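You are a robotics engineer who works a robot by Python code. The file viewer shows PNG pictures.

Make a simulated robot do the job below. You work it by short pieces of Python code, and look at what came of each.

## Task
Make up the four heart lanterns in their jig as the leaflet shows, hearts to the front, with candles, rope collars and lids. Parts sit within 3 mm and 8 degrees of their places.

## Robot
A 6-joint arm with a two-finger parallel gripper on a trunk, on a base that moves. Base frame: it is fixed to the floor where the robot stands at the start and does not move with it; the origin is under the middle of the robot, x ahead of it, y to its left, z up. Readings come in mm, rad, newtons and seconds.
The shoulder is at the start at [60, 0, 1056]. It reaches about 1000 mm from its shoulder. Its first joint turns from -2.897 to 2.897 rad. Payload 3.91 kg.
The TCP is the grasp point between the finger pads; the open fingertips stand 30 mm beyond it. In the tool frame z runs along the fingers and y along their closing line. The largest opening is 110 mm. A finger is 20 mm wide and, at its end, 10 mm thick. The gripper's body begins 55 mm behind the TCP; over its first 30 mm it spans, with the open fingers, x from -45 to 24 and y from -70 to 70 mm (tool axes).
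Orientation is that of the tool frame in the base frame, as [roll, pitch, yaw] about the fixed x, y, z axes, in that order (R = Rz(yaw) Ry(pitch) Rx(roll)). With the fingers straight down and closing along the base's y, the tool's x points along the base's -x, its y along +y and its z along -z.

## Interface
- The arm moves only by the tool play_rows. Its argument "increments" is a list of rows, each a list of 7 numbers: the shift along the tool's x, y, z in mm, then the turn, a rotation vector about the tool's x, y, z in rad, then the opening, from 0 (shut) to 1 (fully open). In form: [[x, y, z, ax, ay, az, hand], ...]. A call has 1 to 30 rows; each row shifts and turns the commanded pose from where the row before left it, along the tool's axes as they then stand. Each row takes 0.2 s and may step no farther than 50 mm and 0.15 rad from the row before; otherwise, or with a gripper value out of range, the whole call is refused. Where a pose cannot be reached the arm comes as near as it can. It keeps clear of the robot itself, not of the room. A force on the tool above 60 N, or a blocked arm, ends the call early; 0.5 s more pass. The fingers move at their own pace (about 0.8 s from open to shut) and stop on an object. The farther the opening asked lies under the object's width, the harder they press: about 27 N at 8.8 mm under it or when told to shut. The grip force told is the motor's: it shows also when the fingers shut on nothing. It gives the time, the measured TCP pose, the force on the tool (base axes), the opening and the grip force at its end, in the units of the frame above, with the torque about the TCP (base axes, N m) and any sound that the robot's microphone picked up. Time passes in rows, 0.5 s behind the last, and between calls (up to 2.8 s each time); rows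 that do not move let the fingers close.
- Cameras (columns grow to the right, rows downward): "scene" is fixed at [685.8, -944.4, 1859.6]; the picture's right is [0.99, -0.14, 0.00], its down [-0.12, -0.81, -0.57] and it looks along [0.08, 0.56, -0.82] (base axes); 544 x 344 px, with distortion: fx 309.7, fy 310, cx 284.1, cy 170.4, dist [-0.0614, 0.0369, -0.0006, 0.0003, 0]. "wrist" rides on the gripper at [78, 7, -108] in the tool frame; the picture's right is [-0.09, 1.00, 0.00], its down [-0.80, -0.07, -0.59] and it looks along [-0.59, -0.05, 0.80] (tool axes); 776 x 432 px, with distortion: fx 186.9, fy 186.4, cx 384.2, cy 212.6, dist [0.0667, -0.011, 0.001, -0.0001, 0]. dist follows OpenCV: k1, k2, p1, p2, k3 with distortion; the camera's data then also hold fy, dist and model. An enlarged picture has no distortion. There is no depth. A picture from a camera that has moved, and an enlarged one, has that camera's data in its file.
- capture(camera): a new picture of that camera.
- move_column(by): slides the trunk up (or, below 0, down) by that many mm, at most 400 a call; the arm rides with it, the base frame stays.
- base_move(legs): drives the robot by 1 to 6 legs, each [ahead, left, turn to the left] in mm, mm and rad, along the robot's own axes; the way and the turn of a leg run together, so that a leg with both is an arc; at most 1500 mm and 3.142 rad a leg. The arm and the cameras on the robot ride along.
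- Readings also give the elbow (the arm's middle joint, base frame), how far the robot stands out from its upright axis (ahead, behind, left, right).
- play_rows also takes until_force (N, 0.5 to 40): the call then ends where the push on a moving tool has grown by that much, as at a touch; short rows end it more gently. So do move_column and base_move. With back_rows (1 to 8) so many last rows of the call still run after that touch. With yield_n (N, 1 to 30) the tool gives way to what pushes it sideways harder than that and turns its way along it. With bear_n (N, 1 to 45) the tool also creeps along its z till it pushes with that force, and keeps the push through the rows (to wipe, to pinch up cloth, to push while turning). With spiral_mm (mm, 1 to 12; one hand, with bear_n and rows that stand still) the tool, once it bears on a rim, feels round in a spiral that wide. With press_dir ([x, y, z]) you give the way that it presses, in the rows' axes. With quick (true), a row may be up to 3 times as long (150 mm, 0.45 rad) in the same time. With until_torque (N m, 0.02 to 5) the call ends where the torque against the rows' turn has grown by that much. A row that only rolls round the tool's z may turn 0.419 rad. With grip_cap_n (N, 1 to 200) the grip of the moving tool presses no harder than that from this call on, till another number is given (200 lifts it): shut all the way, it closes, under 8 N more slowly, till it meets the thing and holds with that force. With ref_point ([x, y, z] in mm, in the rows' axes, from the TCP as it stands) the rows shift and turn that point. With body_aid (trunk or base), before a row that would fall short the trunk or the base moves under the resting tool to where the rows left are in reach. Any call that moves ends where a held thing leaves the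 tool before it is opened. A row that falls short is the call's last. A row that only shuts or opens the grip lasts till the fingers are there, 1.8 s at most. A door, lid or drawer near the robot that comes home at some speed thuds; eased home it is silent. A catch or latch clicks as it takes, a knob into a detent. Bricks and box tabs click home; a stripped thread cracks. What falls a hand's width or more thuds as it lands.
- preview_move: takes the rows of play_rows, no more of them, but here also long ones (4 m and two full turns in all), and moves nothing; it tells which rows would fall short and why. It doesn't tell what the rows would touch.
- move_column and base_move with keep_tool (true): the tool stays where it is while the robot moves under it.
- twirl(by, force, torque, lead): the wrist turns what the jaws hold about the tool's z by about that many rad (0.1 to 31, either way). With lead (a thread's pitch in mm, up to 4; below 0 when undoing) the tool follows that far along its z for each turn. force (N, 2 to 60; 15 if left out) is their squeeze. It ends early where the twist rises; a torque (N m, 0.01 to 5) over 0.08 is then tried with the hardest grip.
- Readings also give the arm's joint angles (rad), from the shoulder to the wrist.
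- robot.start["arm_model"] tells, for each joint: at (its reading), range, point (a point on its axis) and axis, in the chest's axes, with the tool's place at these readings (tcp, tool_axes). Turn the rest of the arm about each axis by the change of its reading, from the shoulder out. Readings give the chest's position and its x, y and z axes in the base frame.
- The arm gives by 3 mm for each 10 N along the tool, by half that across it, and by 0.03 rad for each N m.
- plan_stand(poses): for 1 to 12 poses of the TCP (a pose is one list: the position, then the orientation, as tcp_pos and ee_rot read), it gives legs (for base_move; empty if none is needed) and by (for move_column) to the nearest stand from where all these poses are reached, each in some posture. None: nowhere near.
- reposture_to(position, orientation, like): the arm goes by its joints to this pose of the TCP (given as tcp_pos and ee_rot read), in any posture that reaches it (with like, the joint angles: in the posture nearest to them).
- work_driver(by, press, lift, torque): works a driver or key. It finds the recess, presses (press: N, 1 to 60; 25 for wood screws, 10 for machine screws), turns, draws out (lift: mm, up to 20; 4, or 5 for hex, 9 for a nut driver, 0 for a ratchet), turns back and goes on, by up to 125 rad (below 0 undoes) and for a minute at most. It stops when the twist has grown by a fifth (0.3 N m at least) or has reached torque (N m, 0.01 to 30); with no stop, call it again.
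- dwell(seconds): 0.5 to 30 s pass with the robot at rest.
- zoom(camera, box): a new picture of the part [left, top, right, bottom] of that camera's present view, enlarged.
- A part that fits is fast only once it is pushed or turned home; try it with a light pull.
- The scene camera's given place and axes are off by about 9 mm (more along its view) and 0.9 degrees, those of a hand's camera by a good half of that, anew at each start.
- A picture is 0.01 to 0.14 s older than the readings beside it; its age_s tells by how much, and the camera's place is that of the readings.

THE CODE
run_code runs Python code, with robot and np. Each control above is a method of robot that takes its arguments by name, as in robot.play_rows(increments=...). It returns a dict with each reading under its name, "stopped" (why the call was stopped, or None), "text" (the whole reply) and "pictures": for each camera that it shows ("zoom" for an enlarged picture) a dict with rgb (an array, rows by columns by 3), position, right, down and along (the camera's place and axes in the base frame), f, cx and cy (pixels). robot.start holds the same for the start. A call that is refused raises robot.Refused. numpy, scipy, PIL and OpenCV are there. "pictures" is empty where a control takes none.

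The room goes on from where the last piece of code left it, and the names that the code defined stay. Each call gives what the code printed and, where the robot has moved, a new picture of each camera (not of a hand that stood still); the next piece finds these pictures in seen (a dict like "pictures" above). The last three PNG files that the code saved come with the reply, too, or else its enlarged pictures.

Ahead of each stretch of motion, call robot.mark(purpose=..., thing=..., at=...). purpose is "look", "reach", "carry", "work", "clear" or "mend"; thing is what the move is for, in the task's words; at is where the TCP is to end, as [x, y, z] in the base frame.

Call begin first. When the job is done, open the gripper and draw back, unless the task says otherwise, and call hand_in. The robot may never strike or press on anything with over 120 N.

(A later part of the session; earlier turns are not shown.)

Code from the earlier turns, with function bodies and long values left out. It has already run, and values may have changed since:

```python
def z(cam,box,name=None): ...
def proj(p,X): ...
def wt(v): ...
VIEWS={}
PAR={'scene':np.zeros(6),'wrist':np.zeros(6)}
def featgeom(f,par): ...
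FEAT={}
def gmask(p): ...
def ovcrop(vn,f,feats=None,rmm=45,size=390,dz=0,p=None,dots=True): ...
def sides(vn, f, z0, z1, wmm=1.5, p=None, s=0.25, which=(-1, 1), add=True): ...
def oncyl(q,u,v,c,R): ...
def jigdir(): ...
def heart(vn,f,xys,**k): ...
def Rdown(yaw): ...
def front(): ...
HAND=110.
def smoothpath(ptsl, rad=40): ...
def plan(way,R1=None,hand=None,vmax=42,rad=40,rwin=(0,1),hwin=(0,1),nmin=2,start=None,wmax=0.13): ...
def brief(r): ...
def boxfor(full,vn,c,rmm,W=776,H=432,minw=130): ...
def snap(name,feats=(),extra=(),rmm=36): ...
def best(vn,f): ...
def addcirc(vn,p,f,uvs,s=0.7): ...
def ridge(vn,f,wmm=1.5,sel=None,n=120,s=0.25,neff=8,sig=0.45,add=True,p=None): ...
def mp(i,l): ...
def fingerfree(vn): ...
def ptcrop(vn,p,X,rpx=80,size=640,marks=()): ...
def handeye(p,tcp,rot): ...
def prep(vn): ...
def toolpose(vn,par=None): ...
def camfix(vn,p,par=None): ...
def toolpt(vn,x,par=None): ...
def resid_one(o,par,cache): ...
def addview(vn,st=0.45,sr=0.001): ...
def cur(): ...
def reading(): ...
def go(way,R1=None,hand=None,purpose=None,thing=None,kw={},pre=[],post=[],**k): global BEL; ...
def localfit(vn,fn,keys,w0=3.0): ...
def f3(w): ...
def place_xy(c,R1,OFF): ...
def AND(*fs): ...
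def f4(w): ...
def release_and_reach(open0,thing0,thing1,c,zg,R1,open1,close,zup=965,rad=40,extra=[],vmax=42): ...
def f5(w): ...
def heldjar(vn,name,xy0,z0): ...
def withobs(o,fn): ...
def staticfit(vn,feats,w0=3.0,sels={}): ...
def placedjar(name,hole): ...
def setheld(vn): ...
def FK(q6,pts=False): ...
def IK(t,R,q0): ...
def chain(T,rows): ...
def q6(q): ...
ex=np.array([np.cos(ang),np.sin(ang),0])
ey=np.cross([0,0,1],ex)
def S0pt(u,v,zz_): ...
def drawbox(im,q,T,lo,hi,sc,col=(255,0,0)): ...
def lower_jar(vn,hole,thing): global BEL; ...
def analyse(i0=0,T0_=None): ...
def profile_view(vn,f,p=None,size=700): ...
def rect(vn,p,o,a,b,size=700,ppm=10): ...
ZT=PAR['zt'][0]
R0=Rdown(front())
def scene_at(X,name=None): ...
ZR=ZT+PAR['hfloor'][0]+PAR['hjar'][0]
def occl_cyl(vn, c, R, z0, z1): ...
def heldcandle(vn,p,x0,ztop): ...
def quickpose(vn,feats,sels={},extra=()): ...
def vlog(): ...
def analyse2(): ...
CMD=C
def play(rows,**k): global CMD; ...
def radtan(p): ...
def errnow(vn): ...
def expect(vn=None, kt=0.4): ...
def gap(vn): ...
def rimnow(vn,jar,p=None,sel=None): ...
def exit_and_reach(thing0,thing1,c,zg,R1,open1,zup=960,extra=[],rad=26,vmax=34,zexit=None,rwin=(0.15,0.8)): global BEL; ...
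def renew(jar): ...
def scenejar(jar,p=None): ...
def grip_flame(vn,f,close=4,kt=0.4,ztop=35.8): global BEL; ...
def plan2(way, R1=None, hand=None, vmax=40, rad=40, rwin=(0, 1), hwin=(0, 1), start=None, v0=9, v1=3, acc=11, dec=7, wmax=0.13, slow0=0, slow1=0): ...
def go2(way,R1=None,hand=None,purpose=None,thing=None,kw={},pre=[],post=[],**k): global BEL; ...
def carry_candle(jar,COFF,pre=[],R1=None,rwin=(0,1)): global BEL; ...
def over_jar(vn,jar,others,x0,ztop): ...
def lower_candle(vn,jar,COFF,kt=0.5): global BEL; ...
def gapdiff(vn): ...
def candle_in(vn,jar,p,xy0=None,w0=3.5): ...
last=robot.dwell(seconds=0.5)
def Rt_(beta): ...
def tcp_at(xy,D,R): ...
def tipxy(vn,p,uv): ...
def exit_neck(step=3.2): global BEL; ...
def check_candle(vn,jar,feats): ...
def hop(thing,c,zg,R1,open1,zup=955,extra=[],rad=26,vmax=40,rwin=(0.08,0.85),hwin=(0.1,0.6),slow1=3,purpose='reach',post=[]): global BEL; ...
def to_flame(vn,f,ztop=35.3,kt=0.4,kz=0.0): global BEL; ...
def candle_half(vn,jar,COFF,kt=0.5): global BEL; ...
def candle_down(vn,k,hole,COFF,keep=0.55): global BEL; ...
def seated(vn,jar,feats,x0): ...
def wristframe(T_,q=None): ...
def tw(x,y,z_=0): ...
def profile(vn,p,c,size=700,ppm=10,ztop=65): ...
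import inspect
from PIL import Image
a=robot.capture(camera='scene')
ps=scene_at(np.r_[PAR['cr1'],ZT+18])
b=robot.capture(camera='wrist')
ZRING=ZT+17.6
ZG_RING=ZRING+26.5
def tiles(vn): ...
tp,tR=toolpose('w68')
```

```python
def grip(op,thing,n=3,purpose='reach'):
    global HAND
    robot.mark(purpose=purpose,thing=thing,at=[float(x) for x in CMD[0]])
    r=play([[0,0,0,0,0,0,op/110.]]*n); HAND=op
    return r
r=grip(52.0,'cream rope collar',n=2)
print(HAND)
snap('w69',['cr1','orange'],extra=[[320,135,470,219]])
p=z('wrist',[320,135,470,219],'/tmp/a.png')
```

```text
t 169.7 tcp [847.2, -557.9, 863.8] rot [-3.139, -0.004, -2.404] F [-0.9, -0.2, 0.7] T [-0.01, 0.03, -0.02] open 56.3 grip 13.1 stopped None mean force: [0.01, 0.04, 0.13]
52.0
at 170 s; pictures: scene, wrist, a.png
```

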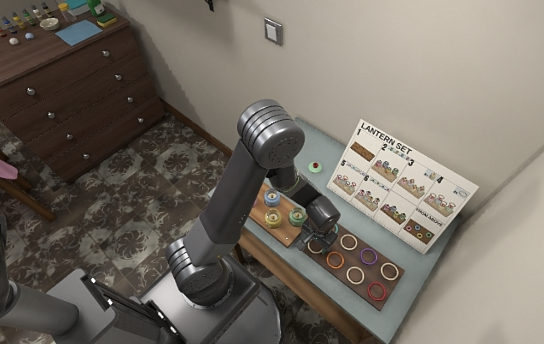

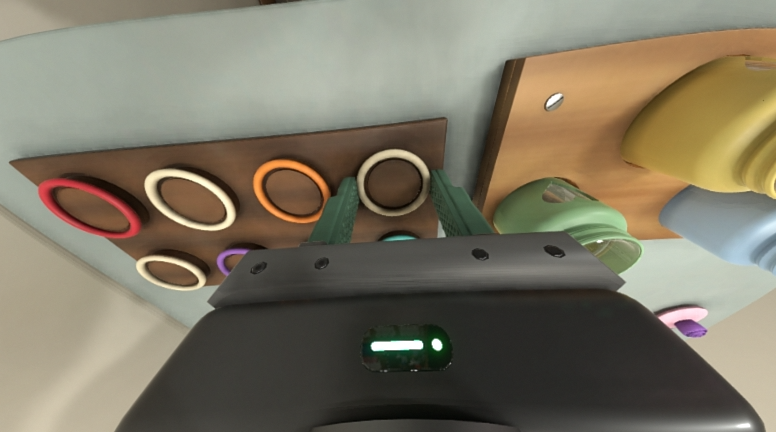

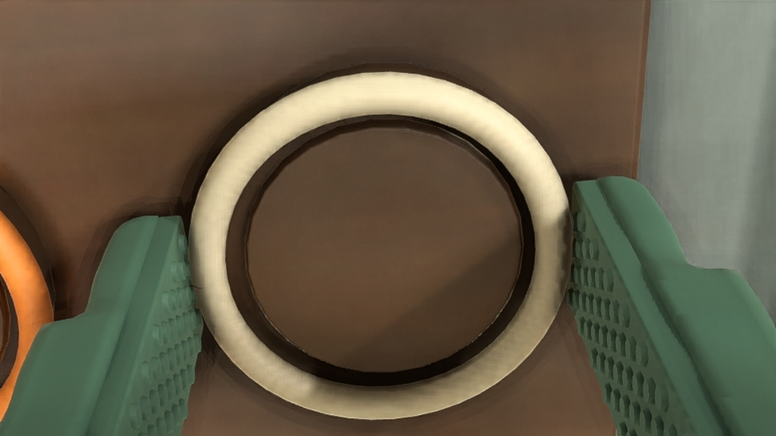

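```python
from scipy.optimize import least_squares
from scipy.ndimage import gaussian_filter, map_coordinates, gaussian_filter1d
from scipy.spatial.transform import Rotation as Rot
import cv2
def torus_pts(c,nrm,R,r,campos,th,side,u0=None):
    nrm=nrm/np.linalg.norm(nrm)
    u=(ex3 if u0 is None else u0); u=u-nrm*(u@nrm); u/=np.linalg.norm(u); v=np.cross(nrm,u)
    rad=np.outer(np.cos(th),u)+np.outer(np.sin(th),v); T=np.outer(-np.sin(th),u)+np.outer(np.cos(th),v)
    C=c+R*rad; V=C-campos
    N=np.cross(T,V); N/=np.linalg.norm(N,axis=1)[:,None]
    N*=np.sign(np.sum(N*rad,1))[:,None]
    return C+side*r*N, side*N
ex3=np.r_[ex[:2],0.]; ey3=np.r_[ey[:2],0.]
def torusfit(p,c0,R=25.8,r=2.6,free=('x','y','z','a','b'),w=(2.0,1.0,0.6),keep=None,tilt0=(0,0),draw=None,pri=None,sides=(-1,1),n=120):
    """p: camera-fixed picture. tilt: a about table x (front down +), b about table y. keep(X,side,th)->mask"""
    img=gaussian_filter(p['rgb'].astype(float),(1.0,1.0,0)); H,W=img.shape[:2]; cam=np.array(p['position'],float)
    names=['x','y','z','a','b','R','r']; q=np.r_[0,0,0,tilt0,R,r].astype(float); idx=[names.index(k) for k in free]; q0=q.copy()
    th=np.linspace(0,2*np.pi,n,endpoint=False)
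    def geo(q):
        c=c0+q[0]*ex3+q[1]*ey3+np.array([0,0,q[2]])
        nr=Rot.from_rotvec(np.radians(q[3])*ex3+np.radians(q[4])*ey3).apply([0,0,1.])
        return c,nr
    for wm in w:
        c,nr=geo(q); obs=[]
        for s in sides:
            X,N=torus_pts(c,nr,q[5],q[6],cam,th,s)
            uv=proj(p,X); d=proj(p,X+N)-uv; sc=np.linalg.norm(d,axis=1); d/=sc[:,None]
            m=np.ones(n,bool) if keep is None else keep(X,s,th)
            for i in range(n):
                if not m[i]: continue
                t=np.arange(-wm*sc[i]-1,wm*sc[i]+1.01,0.25); P=uv[i]+t[:,None]*d[i]
                if P.min()<2 or P[:,0].max()>W-3 or P[:,1].max()>H-3: continue
                g=np.stack([gaussian_filter1d(map_coordinates(img[...,k],[P[:,1],P[:,0]],order=1),2,order=1,mode='nearest') for k in range(3)],1)*4
                G=np.linalg.norm(g,axis=1); j=np.argmax(G)
                if j<2 or j>len(t)-3 or G[j]<4: continue
                obs.append((s,i,*P[j],*d[i],sc[i]))
        o=np.array(obs)
        def res(x):
            qq=q.copy(); qq[idx]=x; c,nr=geo(qq); out=np.zeros(len(o))
            for s in sides:
                k=o[:,0]==s
                if not k.any(): continue
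                X,N=torus_pts(c,nr,qq[5],qq[6],cam,th[o[k,1].astype(int)],s)
                out[k]=np.sum((proj(p,X)-o[k,2:4])*o[k,4:6],1)/o[k,6]
            pr=[(qq[names.index(k)]-q0[names.index(k)])/v*0.3 for k,v in (pri or {}).items()]
            return np.r_[out,pr]
        sol=least_squares(res,q[idx],loss='soft_l1',f_scale=0.1); q[idx]=sol.x
    c,nr=geo(q); rr=res(q[idx])[:len(o)]
    if draw:
        im=p['rgb'].copy()
        for s in sides:
            X,N=torus_pts(c,nr,q[5],q[6],cam,th,s)
            for u,v in proj(p,X)[::2]: cv2.circle(im,(int(round(u)),int(round(v))),1,(255,0,0),-1)
        for e in o[::2]: cv2.circle(im,(int(round(e[2])),int(round(e[3]))),0,(0,0,255),-1)
        Image.fromarray(im).save(draw)
    return dict(c=c,n=nr,q=q,N=len(o),med=np.median(np.abs(rr)))
def ringhand(vn,guess=(0.5,0,26.4),free=('x','y','z','a','b'),draw='/tmp/a.png',**k):
    p=camfix(vn,VIEWS[vn]['tiles'][-1]); tp,tR=toolpose(vn)
    ff=lambda X,s,th: ~((s>0)&(np.abs(tR.inv().apply(X-tp)[:,0])<9))
    f=torusfit(p,tp+tR.apply(guess),free=free,draw=draw,keep=k.pop('keep',ff),**k)
    off=tR.inv().apply(f['c']-tp); nt=tR.inv().apply(f['n'])
    print(vn,'ring in tool',np.round(off,2),'normal in tool',np.round(nt,3),'tilt',np.round(f['q'][3:5],1),'R,r',np.round(f['q'][5:],2),'N',f['N'],'med %.2f'%f['med'])
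    return off,nt,f
print(len(VIEWS['w69']['tiles']), type(VIEWS['w69']['tiles']))
staticfit('w69',['cr1','orange'])
ringhand('w69',free=('x','y','z','a','b','r'))
OFFR,_,_=ringhand('w69',free=('x','y','z'))
```

```text
3 <class 'list'>
w69 pose corr [-0.21  0.37 -0.25 -0.36 -0.04  0.68] cr1:93/0.26 cr1:120/0.14 orange:90/0.16 orange:96/0.13
w69 ring in tool [ 1.09 -0.04 25.67] normal in tool [-0.01 -0.   -1.  ] tilt [-0.7 -0.1] R,r [25.8   2.73] N 216 med 0.05
w69 ring in tool [ 0.88 -0.04 26.12] normal in tool [ 0. -0. -1.] tilt [0. 0.] R,r [25.8  2.6] N 216 med 0.12
at 170 s; pictures: a.png
```

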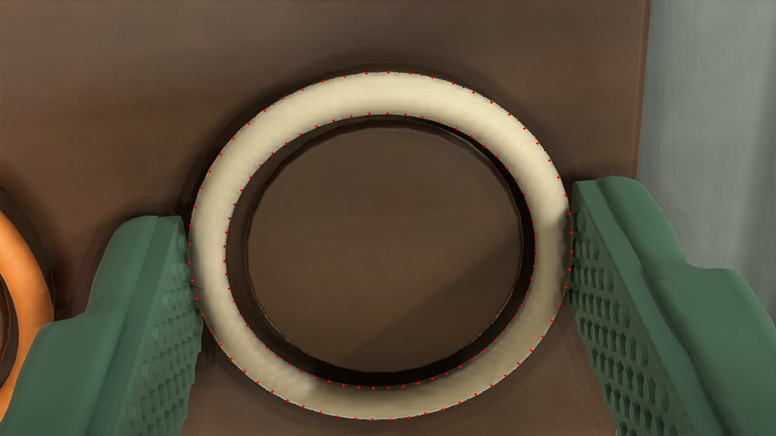

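```python
OFFR=np.array([1.0,-0.04,26.0])
cj=PAR[FEAT['pinkJ']['xy']].copy(); print(cj, place_xy(cj,R0,OFFR))
hop('cream rope collar',place_xy(cj,R0,OFFR)[:2],ZR+7+26,R0,HAND,zup=950,purpose='carry')
quickpose('w70',['pinkJ','lidY','yellowJ','h1'][1:3],extra=[[320,135,470,219]])
ringhand('w70')
```

```text
[ 631.18 -360.98] [ 631.89 -360.27]
t 173.1 tcp [633.5, -359.9, 925.1] rot [-3.137, -0.004, -2.404] F [-0.1, 0.0, 0.3] T [-0.01, 0.03, -0.01] open 56.3 grip 12.8 stopped None
   rows 15 err [ 1.61  0.37 -0.27] mrad [-6.09 -0.12  1.11]
w70 pose corr [-0.44  0.15  0.    0.85  0.14 -1.19] lidY:106/0.15 yellowJ:120/0.06
w70 ring in tool [ 0.79 -0.08 26.04] normal in tool [-0. -0. -1.] tilt [-0.4 -0. ] R,r [25.8  2.6] N 216 med 0.09
at 173 s; pictures: scene, wrist, a.png, a.png
```

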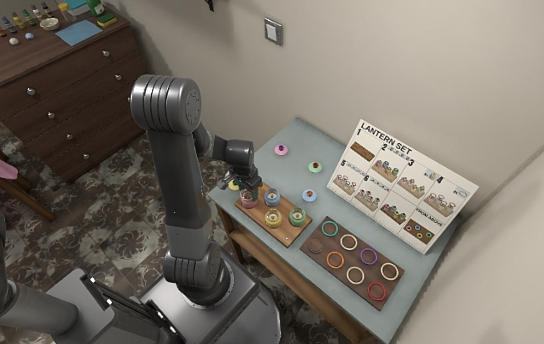

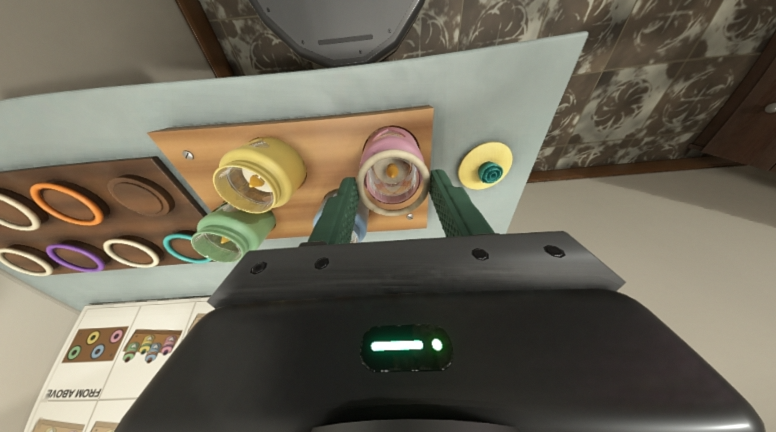

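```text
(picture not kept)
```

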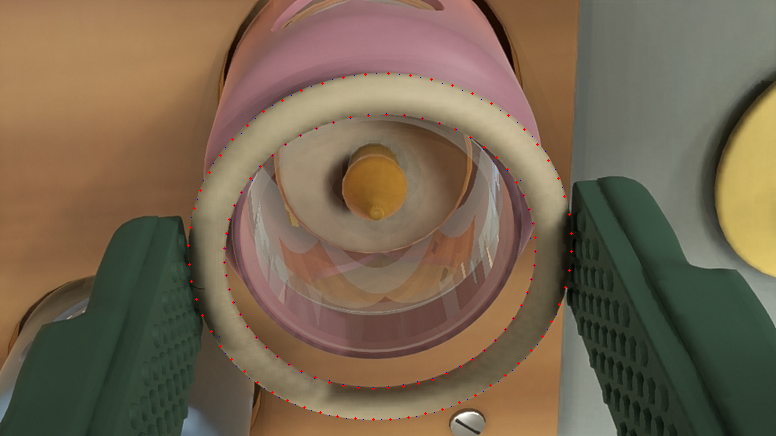

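```python
def ringfree(vn,c,nr=np.array([0,0,1.]),R=25.8,r=2.7,mg=0.9):
    cam=np.array(camfix(vn,VIEWS[vn]['tiles'][-1])['position'])
    th=np.linspace(0,2*np.pi,180,endpoint=False)
    u=ex3-nr*(ex3@nr); u/=np.linalg.norm(u); v=np.cross(nr,u)
    C=c+R*(np.outer(np.cos(th),u)+np.outer(np.sin(th),v))-cam
    def f(X):
        X=np.atleast_2d(X); D=X-cam; D/=np.linalg.norm(D,axis=1)[:,None]
        al=C@D.T; d2=(C**2).sum(1)[:,None]-al**2
        return np.sqrt(np.maximum(d2.min(0),0))>r+mg
    return f
off,nt,f=ringhand('w70')
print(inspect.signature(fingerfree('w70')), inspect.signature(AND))
res=rimnow('w70','pink',sel=AND(fingerfree('w70'),ringfree('w70',f['c'],f['n'])))
print(res)
im=ovcrop('w70','pink@w70',['pink@w70','pink@w70B'],rmm=36,size=700,dz=0,p=VIEWS['w70']['tiles'][-1])
(im if isinstance(im,Image.Image) else Image.fromarray(im)).save('/tmp/a.png')
print('ring-jar (table xy)', wt(np.r_[f['c'][:2],0])[:2]-wt(np.r_[PAR['pink@w70'],0])[:2], f['c'][2]-ZR)
print(errnow('w70'))
```

```text
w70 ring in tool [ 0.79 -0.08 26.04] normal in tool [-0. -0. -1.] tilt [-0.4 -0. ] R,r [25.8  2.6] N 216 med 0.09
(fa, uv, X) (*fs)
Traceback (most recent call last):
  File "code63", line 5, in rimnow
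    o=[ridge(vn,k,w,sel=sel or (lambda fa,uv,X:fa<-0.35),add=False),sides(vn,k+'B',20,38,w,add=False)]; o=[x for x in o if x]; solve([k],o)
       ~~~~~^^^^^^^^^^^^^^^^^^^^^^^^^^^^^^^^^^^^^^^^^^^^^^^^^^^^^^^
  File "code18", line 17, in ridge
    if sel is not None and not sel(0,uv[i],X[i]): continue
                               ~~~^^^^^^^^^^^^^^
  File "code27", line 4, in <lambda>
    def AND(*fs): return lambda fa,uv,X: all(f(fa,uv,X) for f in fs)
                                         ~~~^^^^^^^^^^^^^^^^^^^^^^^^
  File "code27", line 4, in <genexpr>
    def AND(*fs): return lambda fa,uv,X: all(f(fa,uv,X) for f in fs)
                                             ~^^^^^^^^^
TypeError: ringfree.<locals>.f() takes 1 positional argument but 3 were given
at 173 s; pictures: a.png
```

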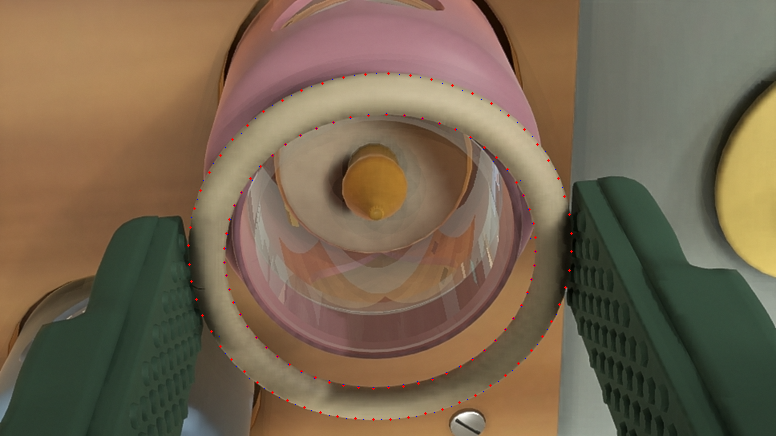

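```python
def ringsel(vn,f,**k):
    g=ringfree(vn,f['c'],f['n'],**k)
    return lambda fa,uv,X: bool(g(X)[0])
res=rimnow('w70','pink',sel=AND(fingerfree('w70'),ringsel('w70',f)))
print(res)
im=ovcrop('w70','pink@w70',['pink@w70','pink@w70B'],rmm=36,size=700,dz=0,p=VIEWS['w70']['tiles'][-1])
(im if isinstance(im,Image.Image) else Image.fromarray(im)).save('/tmp/a.png')
print('ring-jar (table xy)', wt(np.r_[f['c'][:2],0])[:2]-wt(np.r_[PAR['pink@w70'],0])[:2], f['c'][2]-ZR)
print(errnow('w70'))
```

```text
w70 jar at [ 630.09 -361.43] in tool [ 3.08  0.26 32.32]
('pink@w70', [{'view': 'w70', 'feat': 'pink@w70', 'kind': 'edge', 'side': 0, 'n': array([[-0.04, -0.08,  1.  ],
       [-0.03, -0.07,  1.  ],
       [-0.03, -0.07,  1.  ],
       [-0.02, -0.07,  1.  ],
       [-0.01, -0.06,  1.  ],
       [-0.01, -0.06,  1.  ],
       [ 0.  , -0.06,  1.  ],
       [ 0.01, -0.06,  1.  ],
       [ 0.01, -0.06,  1.  ],
       [ 0.02, -0.06,  1.  ],
       [ 0.03, -0.05,  1.  ],
       [ 0.03, -0.05,  1.  ],
       [ 0.04, -0.05,  1.  ],
       [ 0.05, -0.05,  1.  ],
       [ 0.06, -0.05,  1.  ],
       [ 0.06, -0.06,  1.  ],
       [ 0.07, -0.06,  1.  ],
       [ 0.08, -0.06,  1.  ],
       [ 0.08, -0.06,  1.  ],
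       [ 0.09, -0.06,  1.  ],
       [ 0.1 , -0.06,  1.  ],
       [ 0.1 , -0.07,  1.  ],
       [ 0.11, -0.07,  1.  ],
       [ 0.11, -0.07,  1.  ],
       [ 0.12, -0.08,  1.  ],
       [ 0.13, -0.08,  1.  ],
       [ 0.13, -0.08,  1.  ],
       [ 0.14, -0.09,  1.  ],
       [ 0.14, -0.09,  1.  ],
       [ 0.2 , -0.18,  1.  ],
       [ 0.2 , -0.19,  1.  ],
       [ 0.19, -0.19,  1.  ],
       [ 0.19, -0.2 ,  1.  ],
       [-0.09, -0.19,  1.  ],
       [-0.09, -0.18,  1.  ],
       [-0.09, -0.18,  1.  ],
       [-0.09, -0.17,  1.  ],
       [-0.09, -0.16,  1.  ],
       [-0.09, -0.16,  1.  ],
       [-0.09, -0.15,  1.  ],
       [-0.09, -0.14,  1.  ],
       [-0.09, -0.14,  1.  ],
       [-0.08, -0.13,  1.  ],
       [-0.08, -0.13,  1.  ],
       [-0.08, -0.12,  1.  ],
       [-0.07, -0.11,  1.  ],
       [-0.07, -0.11,  1.  ],
       [-0.07, -0.1 ,  1.  ],
       [-0.06, -0.1 ,  1.  ],
       [-0.06, -0.09,  1.  ],
       [-0.05, -0.09,  1.  ],
       [-0.05, -0.08,  1.  ],
       [-0.04, -0.08,  1.  ]]), 's': 0.25, 'neff': 4.533333333333333, 'uv': array([[296.99, 328.25],
       [302.68, 331.69],
       [308.54, 334.87],
       [314.55, 337.77],
       [320.79, 340.21],
       [327.  , 342.73],
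       [333.41, 344.78],
       [339.96, 346.34],
       [346.59, 347.61],
       [353.23, 348.77],
       [359.96, 349.44],
       [366.71, 349.8 ],
       [373.47, 350.27],
       [380.24, 349.84],
       [387.  , 349.5 ],
       [393.73, 348.67],
       [400.41, 347.54],
       [407.02, 346.12],
       [413.57, 344.41],
       [420.07, 342.6 ],
       [426.36, 340.13],
       [432.59, 337.57],
       [438.6 , 334.55],
       [444.45, 331.28],
       [450.22, 327.92],
       [455.81, 324.32],
       [461.1 , 320.3 ],
       [466.3 , 316.21],
       [471.28, 311.89],
       [524.25, 228.44],
       [523.94, 221.43],
       [522.43, 214.49],
       [520.13, 207.75],
       [243.2 , 216.77],
       [242.85, 223.28],
       [242.69, 229.78],
       [242.7 , 236.27],
       [242.88, 242.78],
       [243.63, 249.24],
       [244.76, 255.65],
       [246.62, 261.87],
       [248.45, 268.1 ],
       [250.63, 274.24],
       [253.51, 280.08],
       [256.7 , 285.75],
       [260.03, 291.35],
       [263.66, 296.77],
       [267.88, 301.75],
       [271.93, 306.92],
       [276.53, 311.6 ],
       [281.37, 316.05],
       [286.32, 320.41],
       [291.61, 324.37]]), 'tile': {'position': array([ 570. , -406.3, 1032.8]), 'right': array([-0.61,  0.8 , -0.01]), 'down': array([0.64, 0.49, 0.59]), 'along': array([ 0.47,  0.36, -0.81]), 'f': 977.3, 'cx': 333.1, 'cy': 402.6, 'age_s': 0.093, 'rgb': array([[[156, 115,  82],
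        [156, 115,  82],
        [157, 116,  83],
        ...,
        [129, 133, 120],
        [127, 130, 118],
        [126, 129, 116]],

       [[155, 115,  81],
        [156, 116,  83],
        [158, 117,  84],
        ...,
        [128, 132, 120],
        [126, 130, 118],
        [125, 130, 116]],

       [[158, 118,  84],
        [158, 119,  85],
        [158, 119,  85],
        ...,
        [127, 132, 119],
        [129, 133, 121],
        [127, 131, 118]],

       ...,

       [[ 43,  55,  42],
        [ 41,  53,  41],
        [ 42,  55,  43],
        ...,
        [ 44,  61,  48],
        [ 43,  60,  47],
        [ 43,  60,  47]],

       [[ 42,  54,  41],
        [ 43,  56,  43],
        [ 42,  56,  43],
        ...,
        [ 45,  60,  48],
        [ 41,  58,  45],
        [ 42,  58,  45]],

       [[ 43,  56,  43],
        [ 43,  56,  43],
        [ 44,  58,  44],
        ...,
        [ 44,  59,  46],
        [ 43,  60,  46],
        [ 43,  60,  46]]], shape=(436, 776, 3), dtype=uint8)}}, {'view': 'w70', 'feat': 'pink@w70B', 'kind': 'side', 'n': array([[-0.11, -0.33,  1.  ],
       [-0.11, -0.32,  1.  ],
       [-0.11, -0.32,  1.  ],
       [-0.11, -0.32,  1.  ],
       [-0.12, -0.31,  1.  ],
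       [-0.12, -0.31,  1.  ],
       [-0.12, -0.31,  1.  ],
       [-0.12, -0.3 ,  1.  ],
       [-0.12, -0.3 ,  1.  ],
       [-0.12, -0.3 ,  1.  ],
       [-0.12, -0.29,  1.  ],
       [-0.12, -0.29,  1.  ],
       [ 0.18, -0.35,  1.  ],
       [ 0.18, -0.35,  1.  ],
       [ 0.18, -0.35,  1.  ],
       [ 0.19, -0.34,  1.  ],
       [ 0.19, -0.34,  1.  ],
       [ 0.19, -0.34,  1.  ],
       [ 0.19, -0.33,  1.  ],
       [ 0.19, -0.33,  1.  ],
       [ 0.19, -0.33,  1.  ]]), 's': 0.25, 'neff': 3, 'uv': array([[224.63,  83.51],
       [223.75,  86.48],
       [222.58,  89.4 ],
       [221.4 ,  92.36],
       [220.48,  95.47],
       [219.54,  98.63],
       [218.86, 101.93],
       [218.18, 105.29],
       [216.91, 108.5 ],
       [215.91, 111.86],
       [214.9 , 115.28],
       [213.87, 118.75],
       [512.21,  58.33],
       [512.74,  61.6 ],
       [513.54,  64.76],
       [514.62,  67.83],
       [519.72,  68.74],
       [520.6 ,  72.04],
       [521.21,  75.54],
       [521.84,  79.09],
       [522.48,  82.7 ]]), 'tile': {'position': array([ 570. , -406.3, 1032.8]), 'right': array([-0.61,  0.8 , -0.01]), 'down': array([0.64, 0.49, 0.59]), 'along': array([ 0.47,  0.36, -0.81]), 'f': 977.3, 'cx': 333.1, 'cy': 402.6, 'age_s': 0.093, 'rgb': array([[[156, 115,  82],
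        [156, 115,  82],
        [157, 116,  83],
        ...,
        [129, 133, 120],
        [127, 130, 118],
        [126, 129, 116]],

       [[155, 115,  81],
        [156, 116,  83],
        [158, 117,  84],
        ...,
        [128, 132, 120],
        [126, 130, 118],
        [125, 130, 116]],

       [[158, 118,  84],
        [158, 119,  85],
        [158, 119,  85],
        ...,
        [127, 132, 119],
        [129, 133, 121],
        [127, 131, 118]],

       ...,

       [[ 43,  55,  42],
        [ 41,  53,  41],
        [ 42,  55,  43],
        ...,
        [ 44,  61,  48],
        [ 43,  60,  47],
        [ 43,  60,  47]],

       [[ 42,  54,  41],
        [ 43,  56,  43],
        [ 42,  56,  43],
        ...,
        [ 45,  60,  48],
        [ 41,  58,  45],
        [ 42,  58,  45]],

       [[ 43,  56,  43],
        [ 43,  56,  43],
        [ 44,  58,  44],
        ...,
        [ 44,  59,  46],
        [ 43,  60,  46],
        [ 43,  60,  46]]], shape=(436, 776, 3), dtype=uint8)}}])
ring-jar (table xy) [0.31 2.31] 6.2750633330631445
(array([ 0.54,  0.43, -0.69]), array([-0., -0.,  0.]))
at 173 s; pictures: a.png
```

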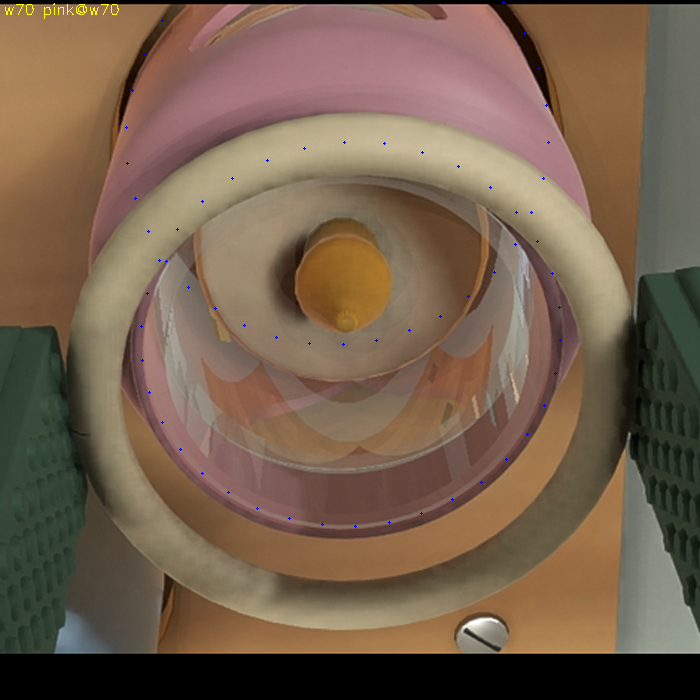

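```python
def lower(vn,dxy_table,dzs,thing,nlat=2,blend=0.5,uf=2.5,purpose='carry',**kw):
    """dxy_table: shift wanted from the measured pose (table axes)"""
    tp,tR=toolpose(vn); E=expect(vn)
    start=blend*np.array(E[0])+(1-blend)*tp
    goal=tp+dxy_table[0]*ex3+dxy_table[1]*ey3
    d=goal-start; d[2]=0
    Rm=tR
    rows=[]
    for i,dz in enumerate(dzs):
        w=(d/nlat if i<nlat else np.zeros(3))+np.array([0,0,-dz])
        rows.append(list(CMD[1].inv().apply(w))+[0,0,0,HAND/110.])
    print('lateral cmd (table)',np.round([d@ex3,d@ey3],2))
    robot.mark(purpose=purpose,thing=thing,at=[float(x) for x in goal-[0,0,sum(dzs)]])
    return play(rows,until_force=uf,**kw) if uf else play(rows,**kw)
r=lower('w70',(-0.2,-2.0),[1.2,1.6,2,2.5,2.5,2.5,2,1.5,1.2,1,1,1,1],'cream rope collar')
print(r['text'][:300])
quickpose('w71',['lidY','yellowJ'],extra=[[320,125,470,209]])
off,nt,f=ringhand('w71'); print('ring h',f['c'][2]-ZR+60)
```

```text
lateral cmd (table) [-0.52 -1.51]
t 174.7 tcp [629.5, -360.7, 919.8] rot [-3.137, -0.004, -2.404] F [-0.3, -0.4, -1.5] T [-0.01, -0.02, 0.01] open 56.3 grip 13.5 stopped stopped in row 5: the force on the tool changed by as much as was asked; the commanded pose now lies on the row's line, as far along as the tool got
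t: 174.7
tcp_pos: [629.5, -360.7, 919.8]
ee_rot: [-3.137, -0.004, -2.404]
contact_force: [-0.3, -0.4, -1.5]
ft_torque: [-0.01, -0.02, 0.01]
opening: 56.3
gripper_force: 13.5
joint angles: [-0.574, 0.508, 0.0, 2.073, -0.002, 0.564, 0.572]
elbow: [526.4, -487.0, 1456.4]
joints allow a turn about the t
w71 pose corr [ 0.32  0.22 -0.36  0.52 -0.19 -0.88] lidY:97/0.15 yellowJ:117/0.06
w71 ring in tool [ 1.08 -0.02 25.99] normal in tool [ 0.01 -0.03 -1.  ] tilt [0.7 1.4] R,r [25.8  2.6] N 165 med 0.13
ring h 60.969815203816324
at 175 s; pictures: scene, wrist, a.png, a.png
```

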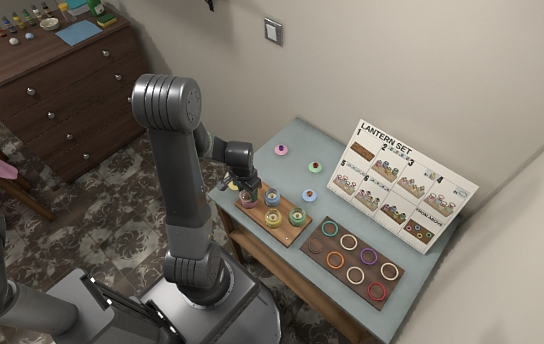

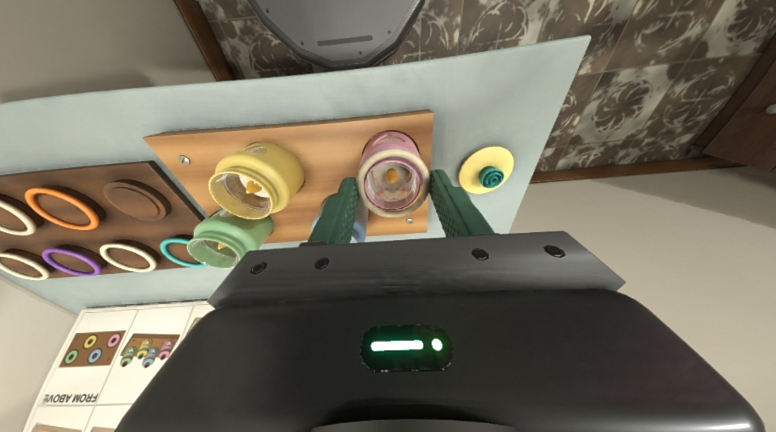

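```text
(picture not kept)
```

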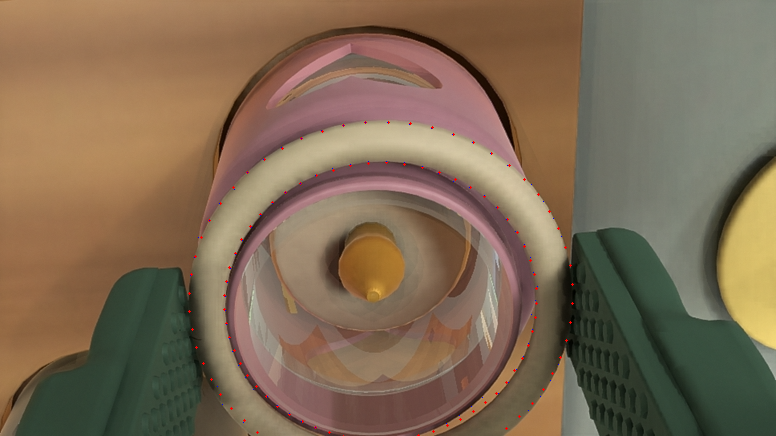

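```python
def relring(vn,jar,show=True,**k):
    off,nt,f=ringhand(vn,draw=None,**k)
    _=rimnow(vn,jar,sel=AND(fingerfree(vn),ringsel(vn,f)))
    key=f'{jar}@{vn}'
    d=wt(np.r_[f['c'][:2],0])[:2]-wt(np.r_[PAR[key],0])[:2]
    print('ring-jar (table xy)',np.round(d,2),'ring h %.2f'%(f['c'][2]-ZR+60),'errnow',np.round(errnow(vn)[0],2))
    if show:
        im=ovcrop(vn,key,[key,key+'B'],rmm=36,size=700,dz=0,p=VIEWS[vn]['tiles'][-1])
        (im if isinstance(im,Image.Image) else Image.fromarray(im)).save('/tmp/a.png')
    return d,off,f
quickpose('w71',['lidY','yellowJ'],extra=[[315,133,475,223]])
d,off,f=relring('w71','pink')
print(wt(toolpose('w70')[0]),wt(toolpose('w71')[0]),wt(CMD[0]))
```

```text
w71 pose corr [ 0.32  0.22 -0.36  0.52 -0.19 -0.88] lidY:97/0.15 yellowJ:117/0.06
w71 ring in tool [ 0.86 -0.01 25.82] normal in tool [ 0.07 -0.01 -1.  ] tilt [3.8 0.2] R,r [25.8  2.6] N 216 med 0.11
w71 jar at [ 631.2  -360.99] in tool [-0.71 -1.06 26.96]
ring-jar (table xy) [-1.04 -1.57] ring h 61.14 errnow [-0.44  1.18 -0.47]
[157.03  75.04 924.68] [156.16  72.34 919.33] [157.11  73.17 919.8 ]
at 175 s; pictures: a.png, a.png
```

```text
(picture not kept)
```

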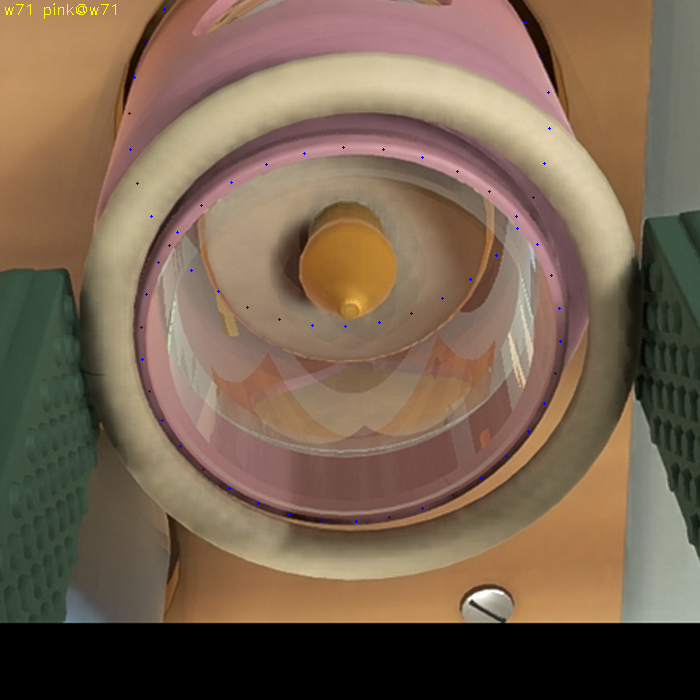

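```python
r=lower('w71',(1.04,1.45),[0.0,0.6,1.2,1.6,2,2,2,1.5,1.2,1,1,1,1],'cream rope collar',nlat=1,uf=3.0)
print(r['stopped'])
quickpose('w72',['lidY','yellowJ'],extra=[[315,133,475,223]])
d,off,f=relring('w72','pink')
print(wt(toolpose('w72')[0]),wt(CMD[0]))
```

```text
lateral cmd (table) [0.66 1.47]
t 177.1 tcp [632.1, -359.6, 908.7] rot [-3.137, -0.003, -2.404] F [-0.6, -0.5, 1.2] T [-0.05, -0.03, -0.03] open 56.3 grip 13.1 stopped stopped in row 10: the force on the tool changed by as much as was asked; the commanded pose now lies on the row's line, as far along as the tool got
stopped in row 10: the force on the tool changed by as much as was asked; the commanded pose now lies on the row's line, as far along as the tool got
w72 pose corr [ 0.7  -0.22 -0.3   0.11 -0.43 -0.79] lidY:98/0.15 yellowJ:119/0.05
w72 ring in tool [ 1.76 -0.43 23.59] normal in tool [-0.07 -0.01 -1.  ] tilt [-4.3  0.3] R,r [25.8  2.6] N 187 med 0.16
w72 jar at [ 631.41 -361.16] in tool [ 1.69 -0.35 16.2 ]
ring-jar (table xy) [ 0.11 -0.09] ring h 52.61 errnow [ 0.31  0.52 -0.15]
[157.17  74.74 908.56] [157.76  74.64 908.72]
at 177 s; pictures: scene, wrist, a.png, a.png
```

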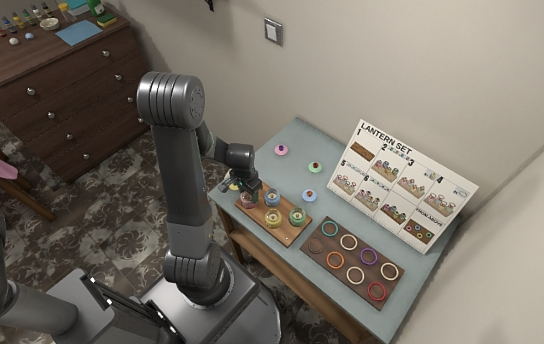

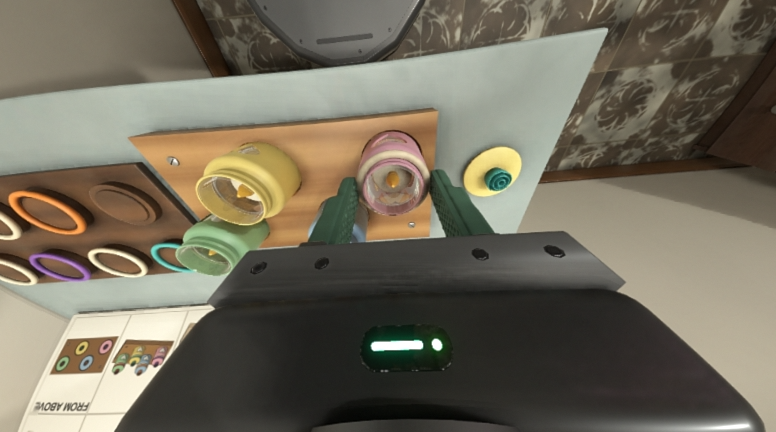

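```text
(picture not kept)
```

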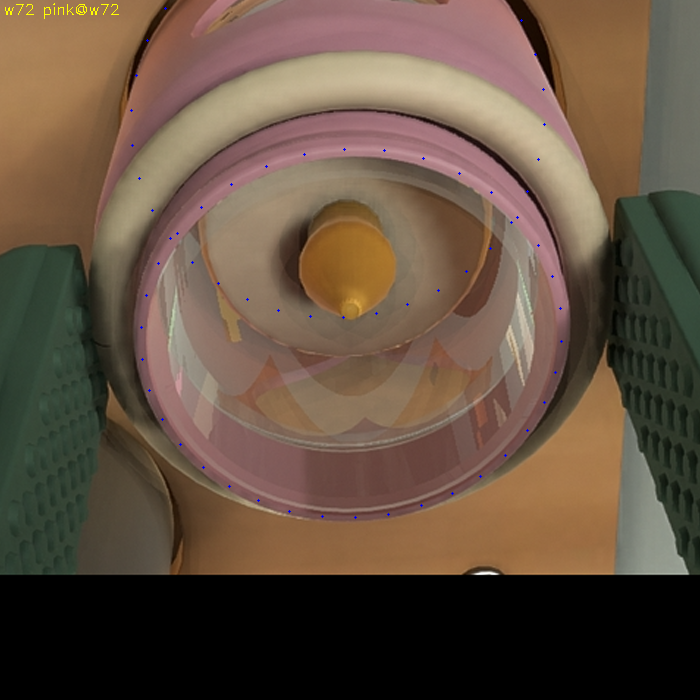

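```python
def nearkeep(vn,jc):
    tp,tR=toolpose(vn)
    def k(X,s,th):
        L=tR.inv().apply(X-tp)
        return np.where(s>0,(L[:,0]>9)|((L[:,0]<-9)&(L[:,0]>-14)),L[:,0]>14)
    return k
off,nt,f=ringhand('w72',guess=(0.9,0,26),keep=nearkeep('w72',None),pri={'a':4,'b':2,'z':1.0},draw='/tmp/b.png'); print('h',f['c'][2]-ZR+60)
pt=z('wrist',[180,130,320,240])
VIEWS['w72']['tiles'].insert(0,pt)
im=profile('w72',pt,np.r_[PAR['yellowJ'],ZR-60]); im.save('/tmp/c.png')
```

```text
w72 ring in tool [ 1.57 -0.32 24.13] normal in tool [-0.07 -0.01 -1.  ] tilt [-4.2  0.5] R,r [25.8  2.6] N 98 med 0.12
h 52.06540237110369
at 177 s; pictures: b.png, c.png
```

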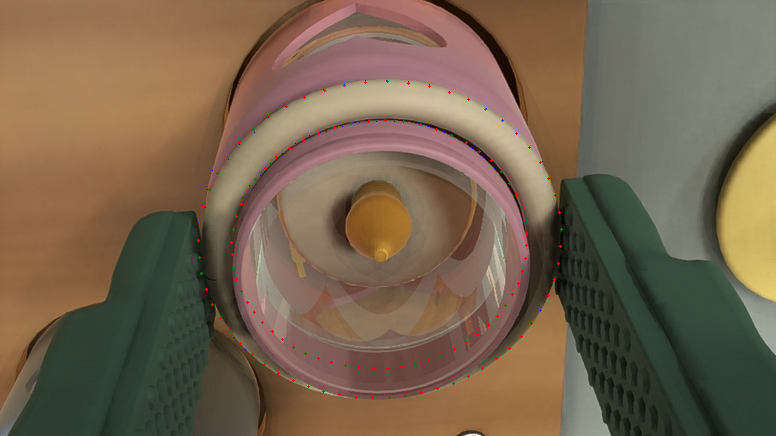

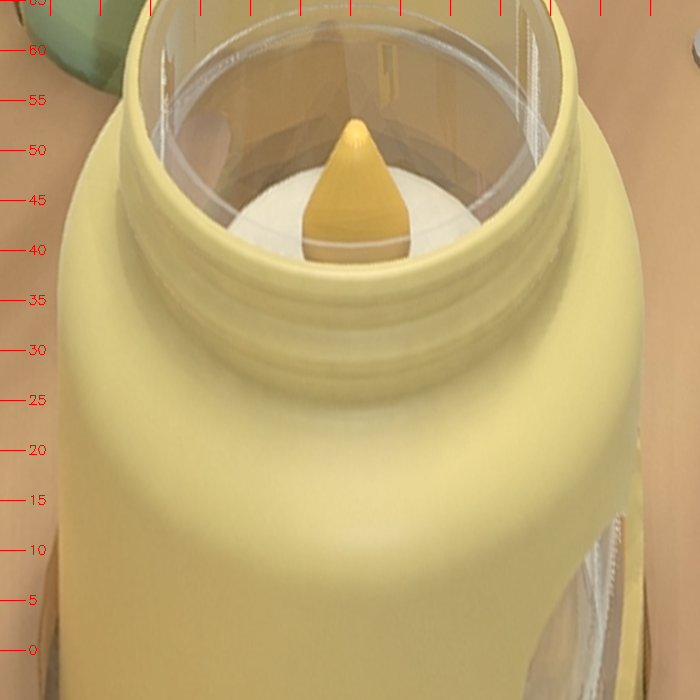

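```python
p=z('wrist',[320,135,470,219])
a=VIEWS['w70']['tiles'][-1]['rgb']; b=p['rgb']
m=a.copy(); m[:,388:]=b[:,388:]
m2=b.copy(); m2[:,388:]=a[:,388:]
Image.fromarray(np.vstack([m,m2])).save('/tmp/a.png')
ps=scene_at(np.r_[PAR['pinkJ'],ZR-10]); Image.fromarray(ps['rgb']).resize((1088,692),Image.BICUBIC).save('/tmp/b.png')
r=robot.capture(camera='wrist'); print(r['contact_force'],r['ft_torque'])
```

```text
Traceback (most recent call last):
  File "code124", line 8, in <module>
    r=robot.capture(camera='wrist'); print(r['contact_force'],r['ft_torque'])
                                           ~^^^^^^^^^^^^^^^^^
KeyError: 'contact_force'
at 177 s; pictures: a.png, b.png
```

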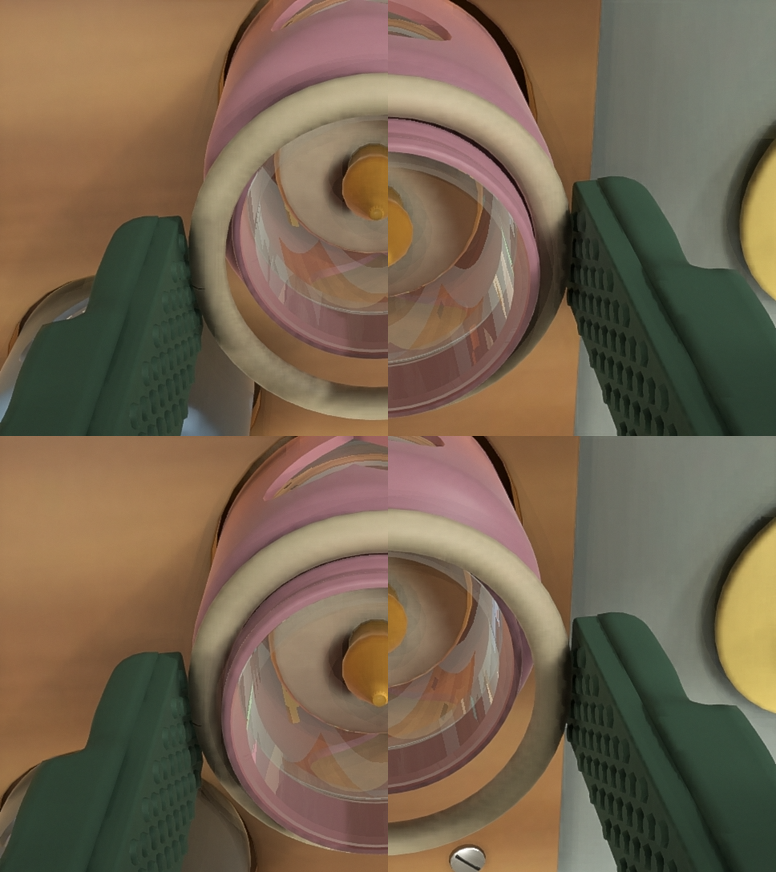

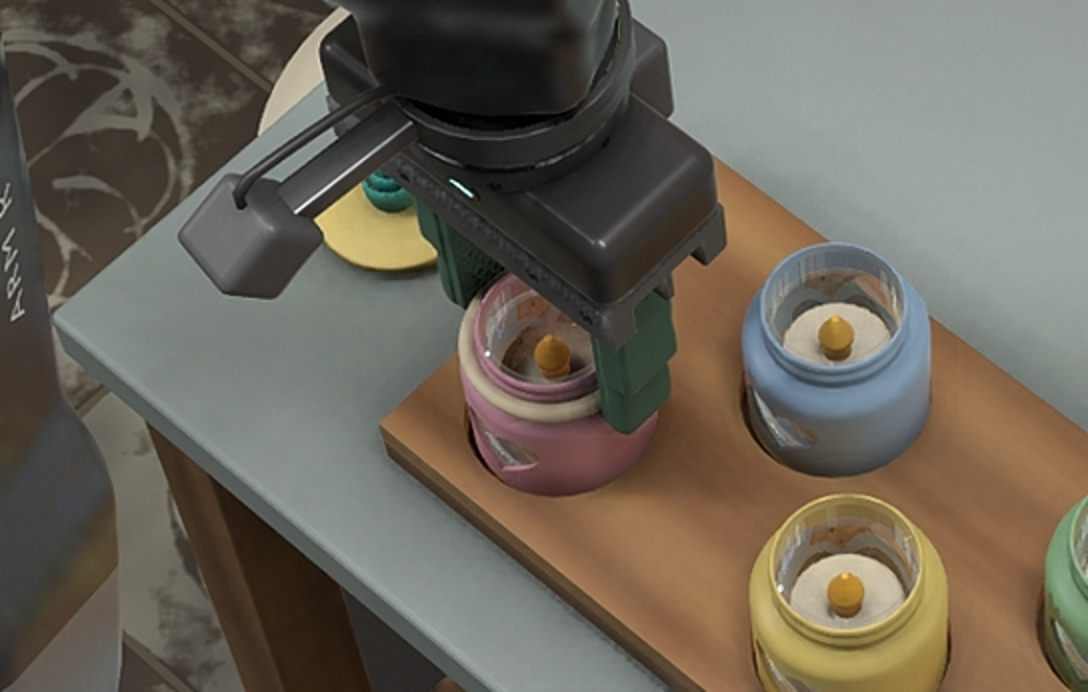

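```python
r=grip(68,'cream rope collar',n=1,purpose='clear')
quickpose('w73',['lidY','yellowJ'],extra=[[320,135,470,219]])
def seated(vn,jar,h=50.2,draw='/tmp/b.png',free=('x','y','z')):
    p=camfix(vn,VIEWS[vn]['tiles'][-1]); c0=np.r_[PAR[jar+'J'],ZR-60+h]; cam=np.array(p['position']); u=cam[:2]-c0[:2]; u/=np.linalg.norm(u)
    def k(X,s,th):
        a=(X[:,:2]-c0[:2])@u
        return np.where(s>0,a>-8,a>16)
    f=torusfit(p,c0,R=25.8,r=2.7,free=free,keep=k,draw=draw)
    print(jar,'ring off (table)',np.round(f['q'][:2],2),'h %.2f'%(h+f['q'][2]),'tilt',np.round(f['q'][3:5],1),'N',f['N'],'med %.2f'%f['med']); return f
f=seated('w73','pink')
```

```text
t 177.9 tcp [634.7, -359.3, 908.4] rot [-3.137, -0.004, -2.404] F [-0.4, 0.1, 0.5] T [0.02, -0.02, 0.02] open 68.3 grip 0.0 stopped None mean force: [-0.51, 0.17, 0.77]
w73 pose corr [-0.86 -0.86  0.12  0.15  0.15 -0.56] lidY:92/0.09 yellowJ:119/0.07
pink ring off (table) [0.67 1.46] h 50.22 tilt [0. 0.] N 95 med 0.10
at 178 s; pictures: scene, wrist, a.png, b.png
```

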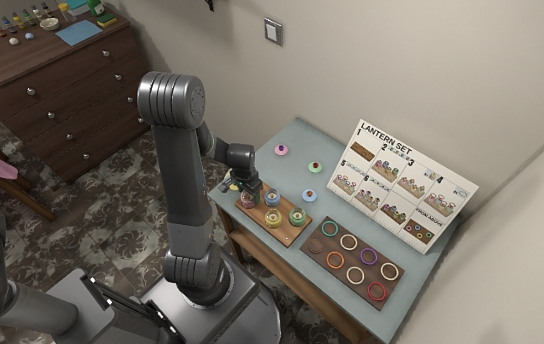

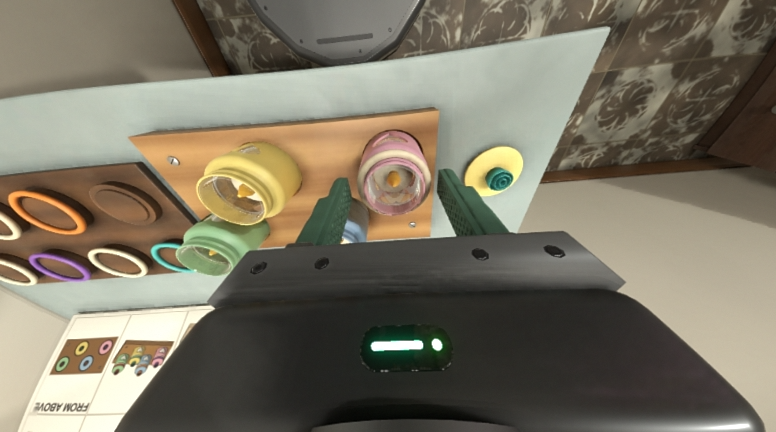

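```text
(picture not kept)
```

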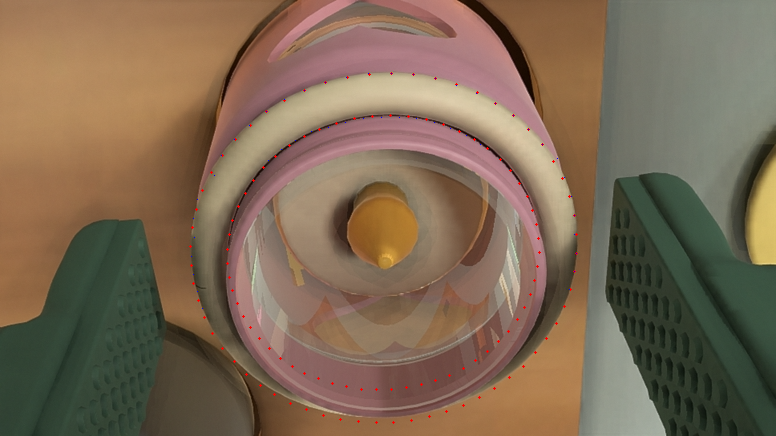

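```python
_=rimnow('w73','pink',sel=fingerfree('w73')); print(wt(np.r_[PAR['pink@w73'],0])-wt(np.r_[PAR['pinkJ'],0]))
def seated(vn,jar,h=50.2,draw='/tmp/b.png',free=('x','y','z','a','b'),cj=None,pri=None,w=(1.5,0.8,0.5)):
    p=camfix(vn,VIEWS[vn]['tiles'][-1]); cj=PAR[jar+'J'] if cj is None else cj
    c0=np.r_[cj,ZR-60+h]; cam=np.array(p['position'])
    def k(X,s,th):
        t=(ZR-0.8-cam[2])/(X[:,2]-cam[2]); Y=cam+t[:,None]*(X-cam)
        u=cam[:2]-cj; u/=np.linalg.norm(u)
        rr=np.linalg.norm(Y[:,:2]-cj,axis=1)
        return np.where(s>0,rr>24.0,(X[:,:2]-cj)@u>14)
    f=torusfit(p,c0,R=25.8,r=2.7,free=free,keep=k,draw=draw,pri=pri,w=w)
    print(jar,'ring off (table)',np.round(f['q'][:2],2),'h %.2f'%(h+f['q'][2]),'tilt',np.round(f['q'][3:5],1),'N',f['N'],'med %.2f'%f['med']); return f
f=seated('w73','pink',cj=PAR['pink@w73'])
p=z('wrist',[345,150,445,225]); Image.fromarray(p['rgb']).save('/tmp/c.png')
ps=scene_at(np.r_[PAR['pinkJ'],ZR-10]); u,v=proj(camfix('S0',ps),np.r_[PAR['pinkJ'],ZR-10])[0]
Image.fromarray(ps['rgb']).crop((int(u)-80,int(v)-70,int(u)+80,int(v)+70)).resize((800,700),Image.BICUBIC).save('/tmp/d.png')
```

```text
w73 jar at [ 631.67 -361.23] in tool [ 2.15  0.51 15.66]
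[0.52 0.2  0.  ]
pink ring off (table) [0.2 1. ] h 50.26 tilt [-1.9  0.7] N 123 med 0.06
at 178 s; pictures: b.png, c.png, d.png
```

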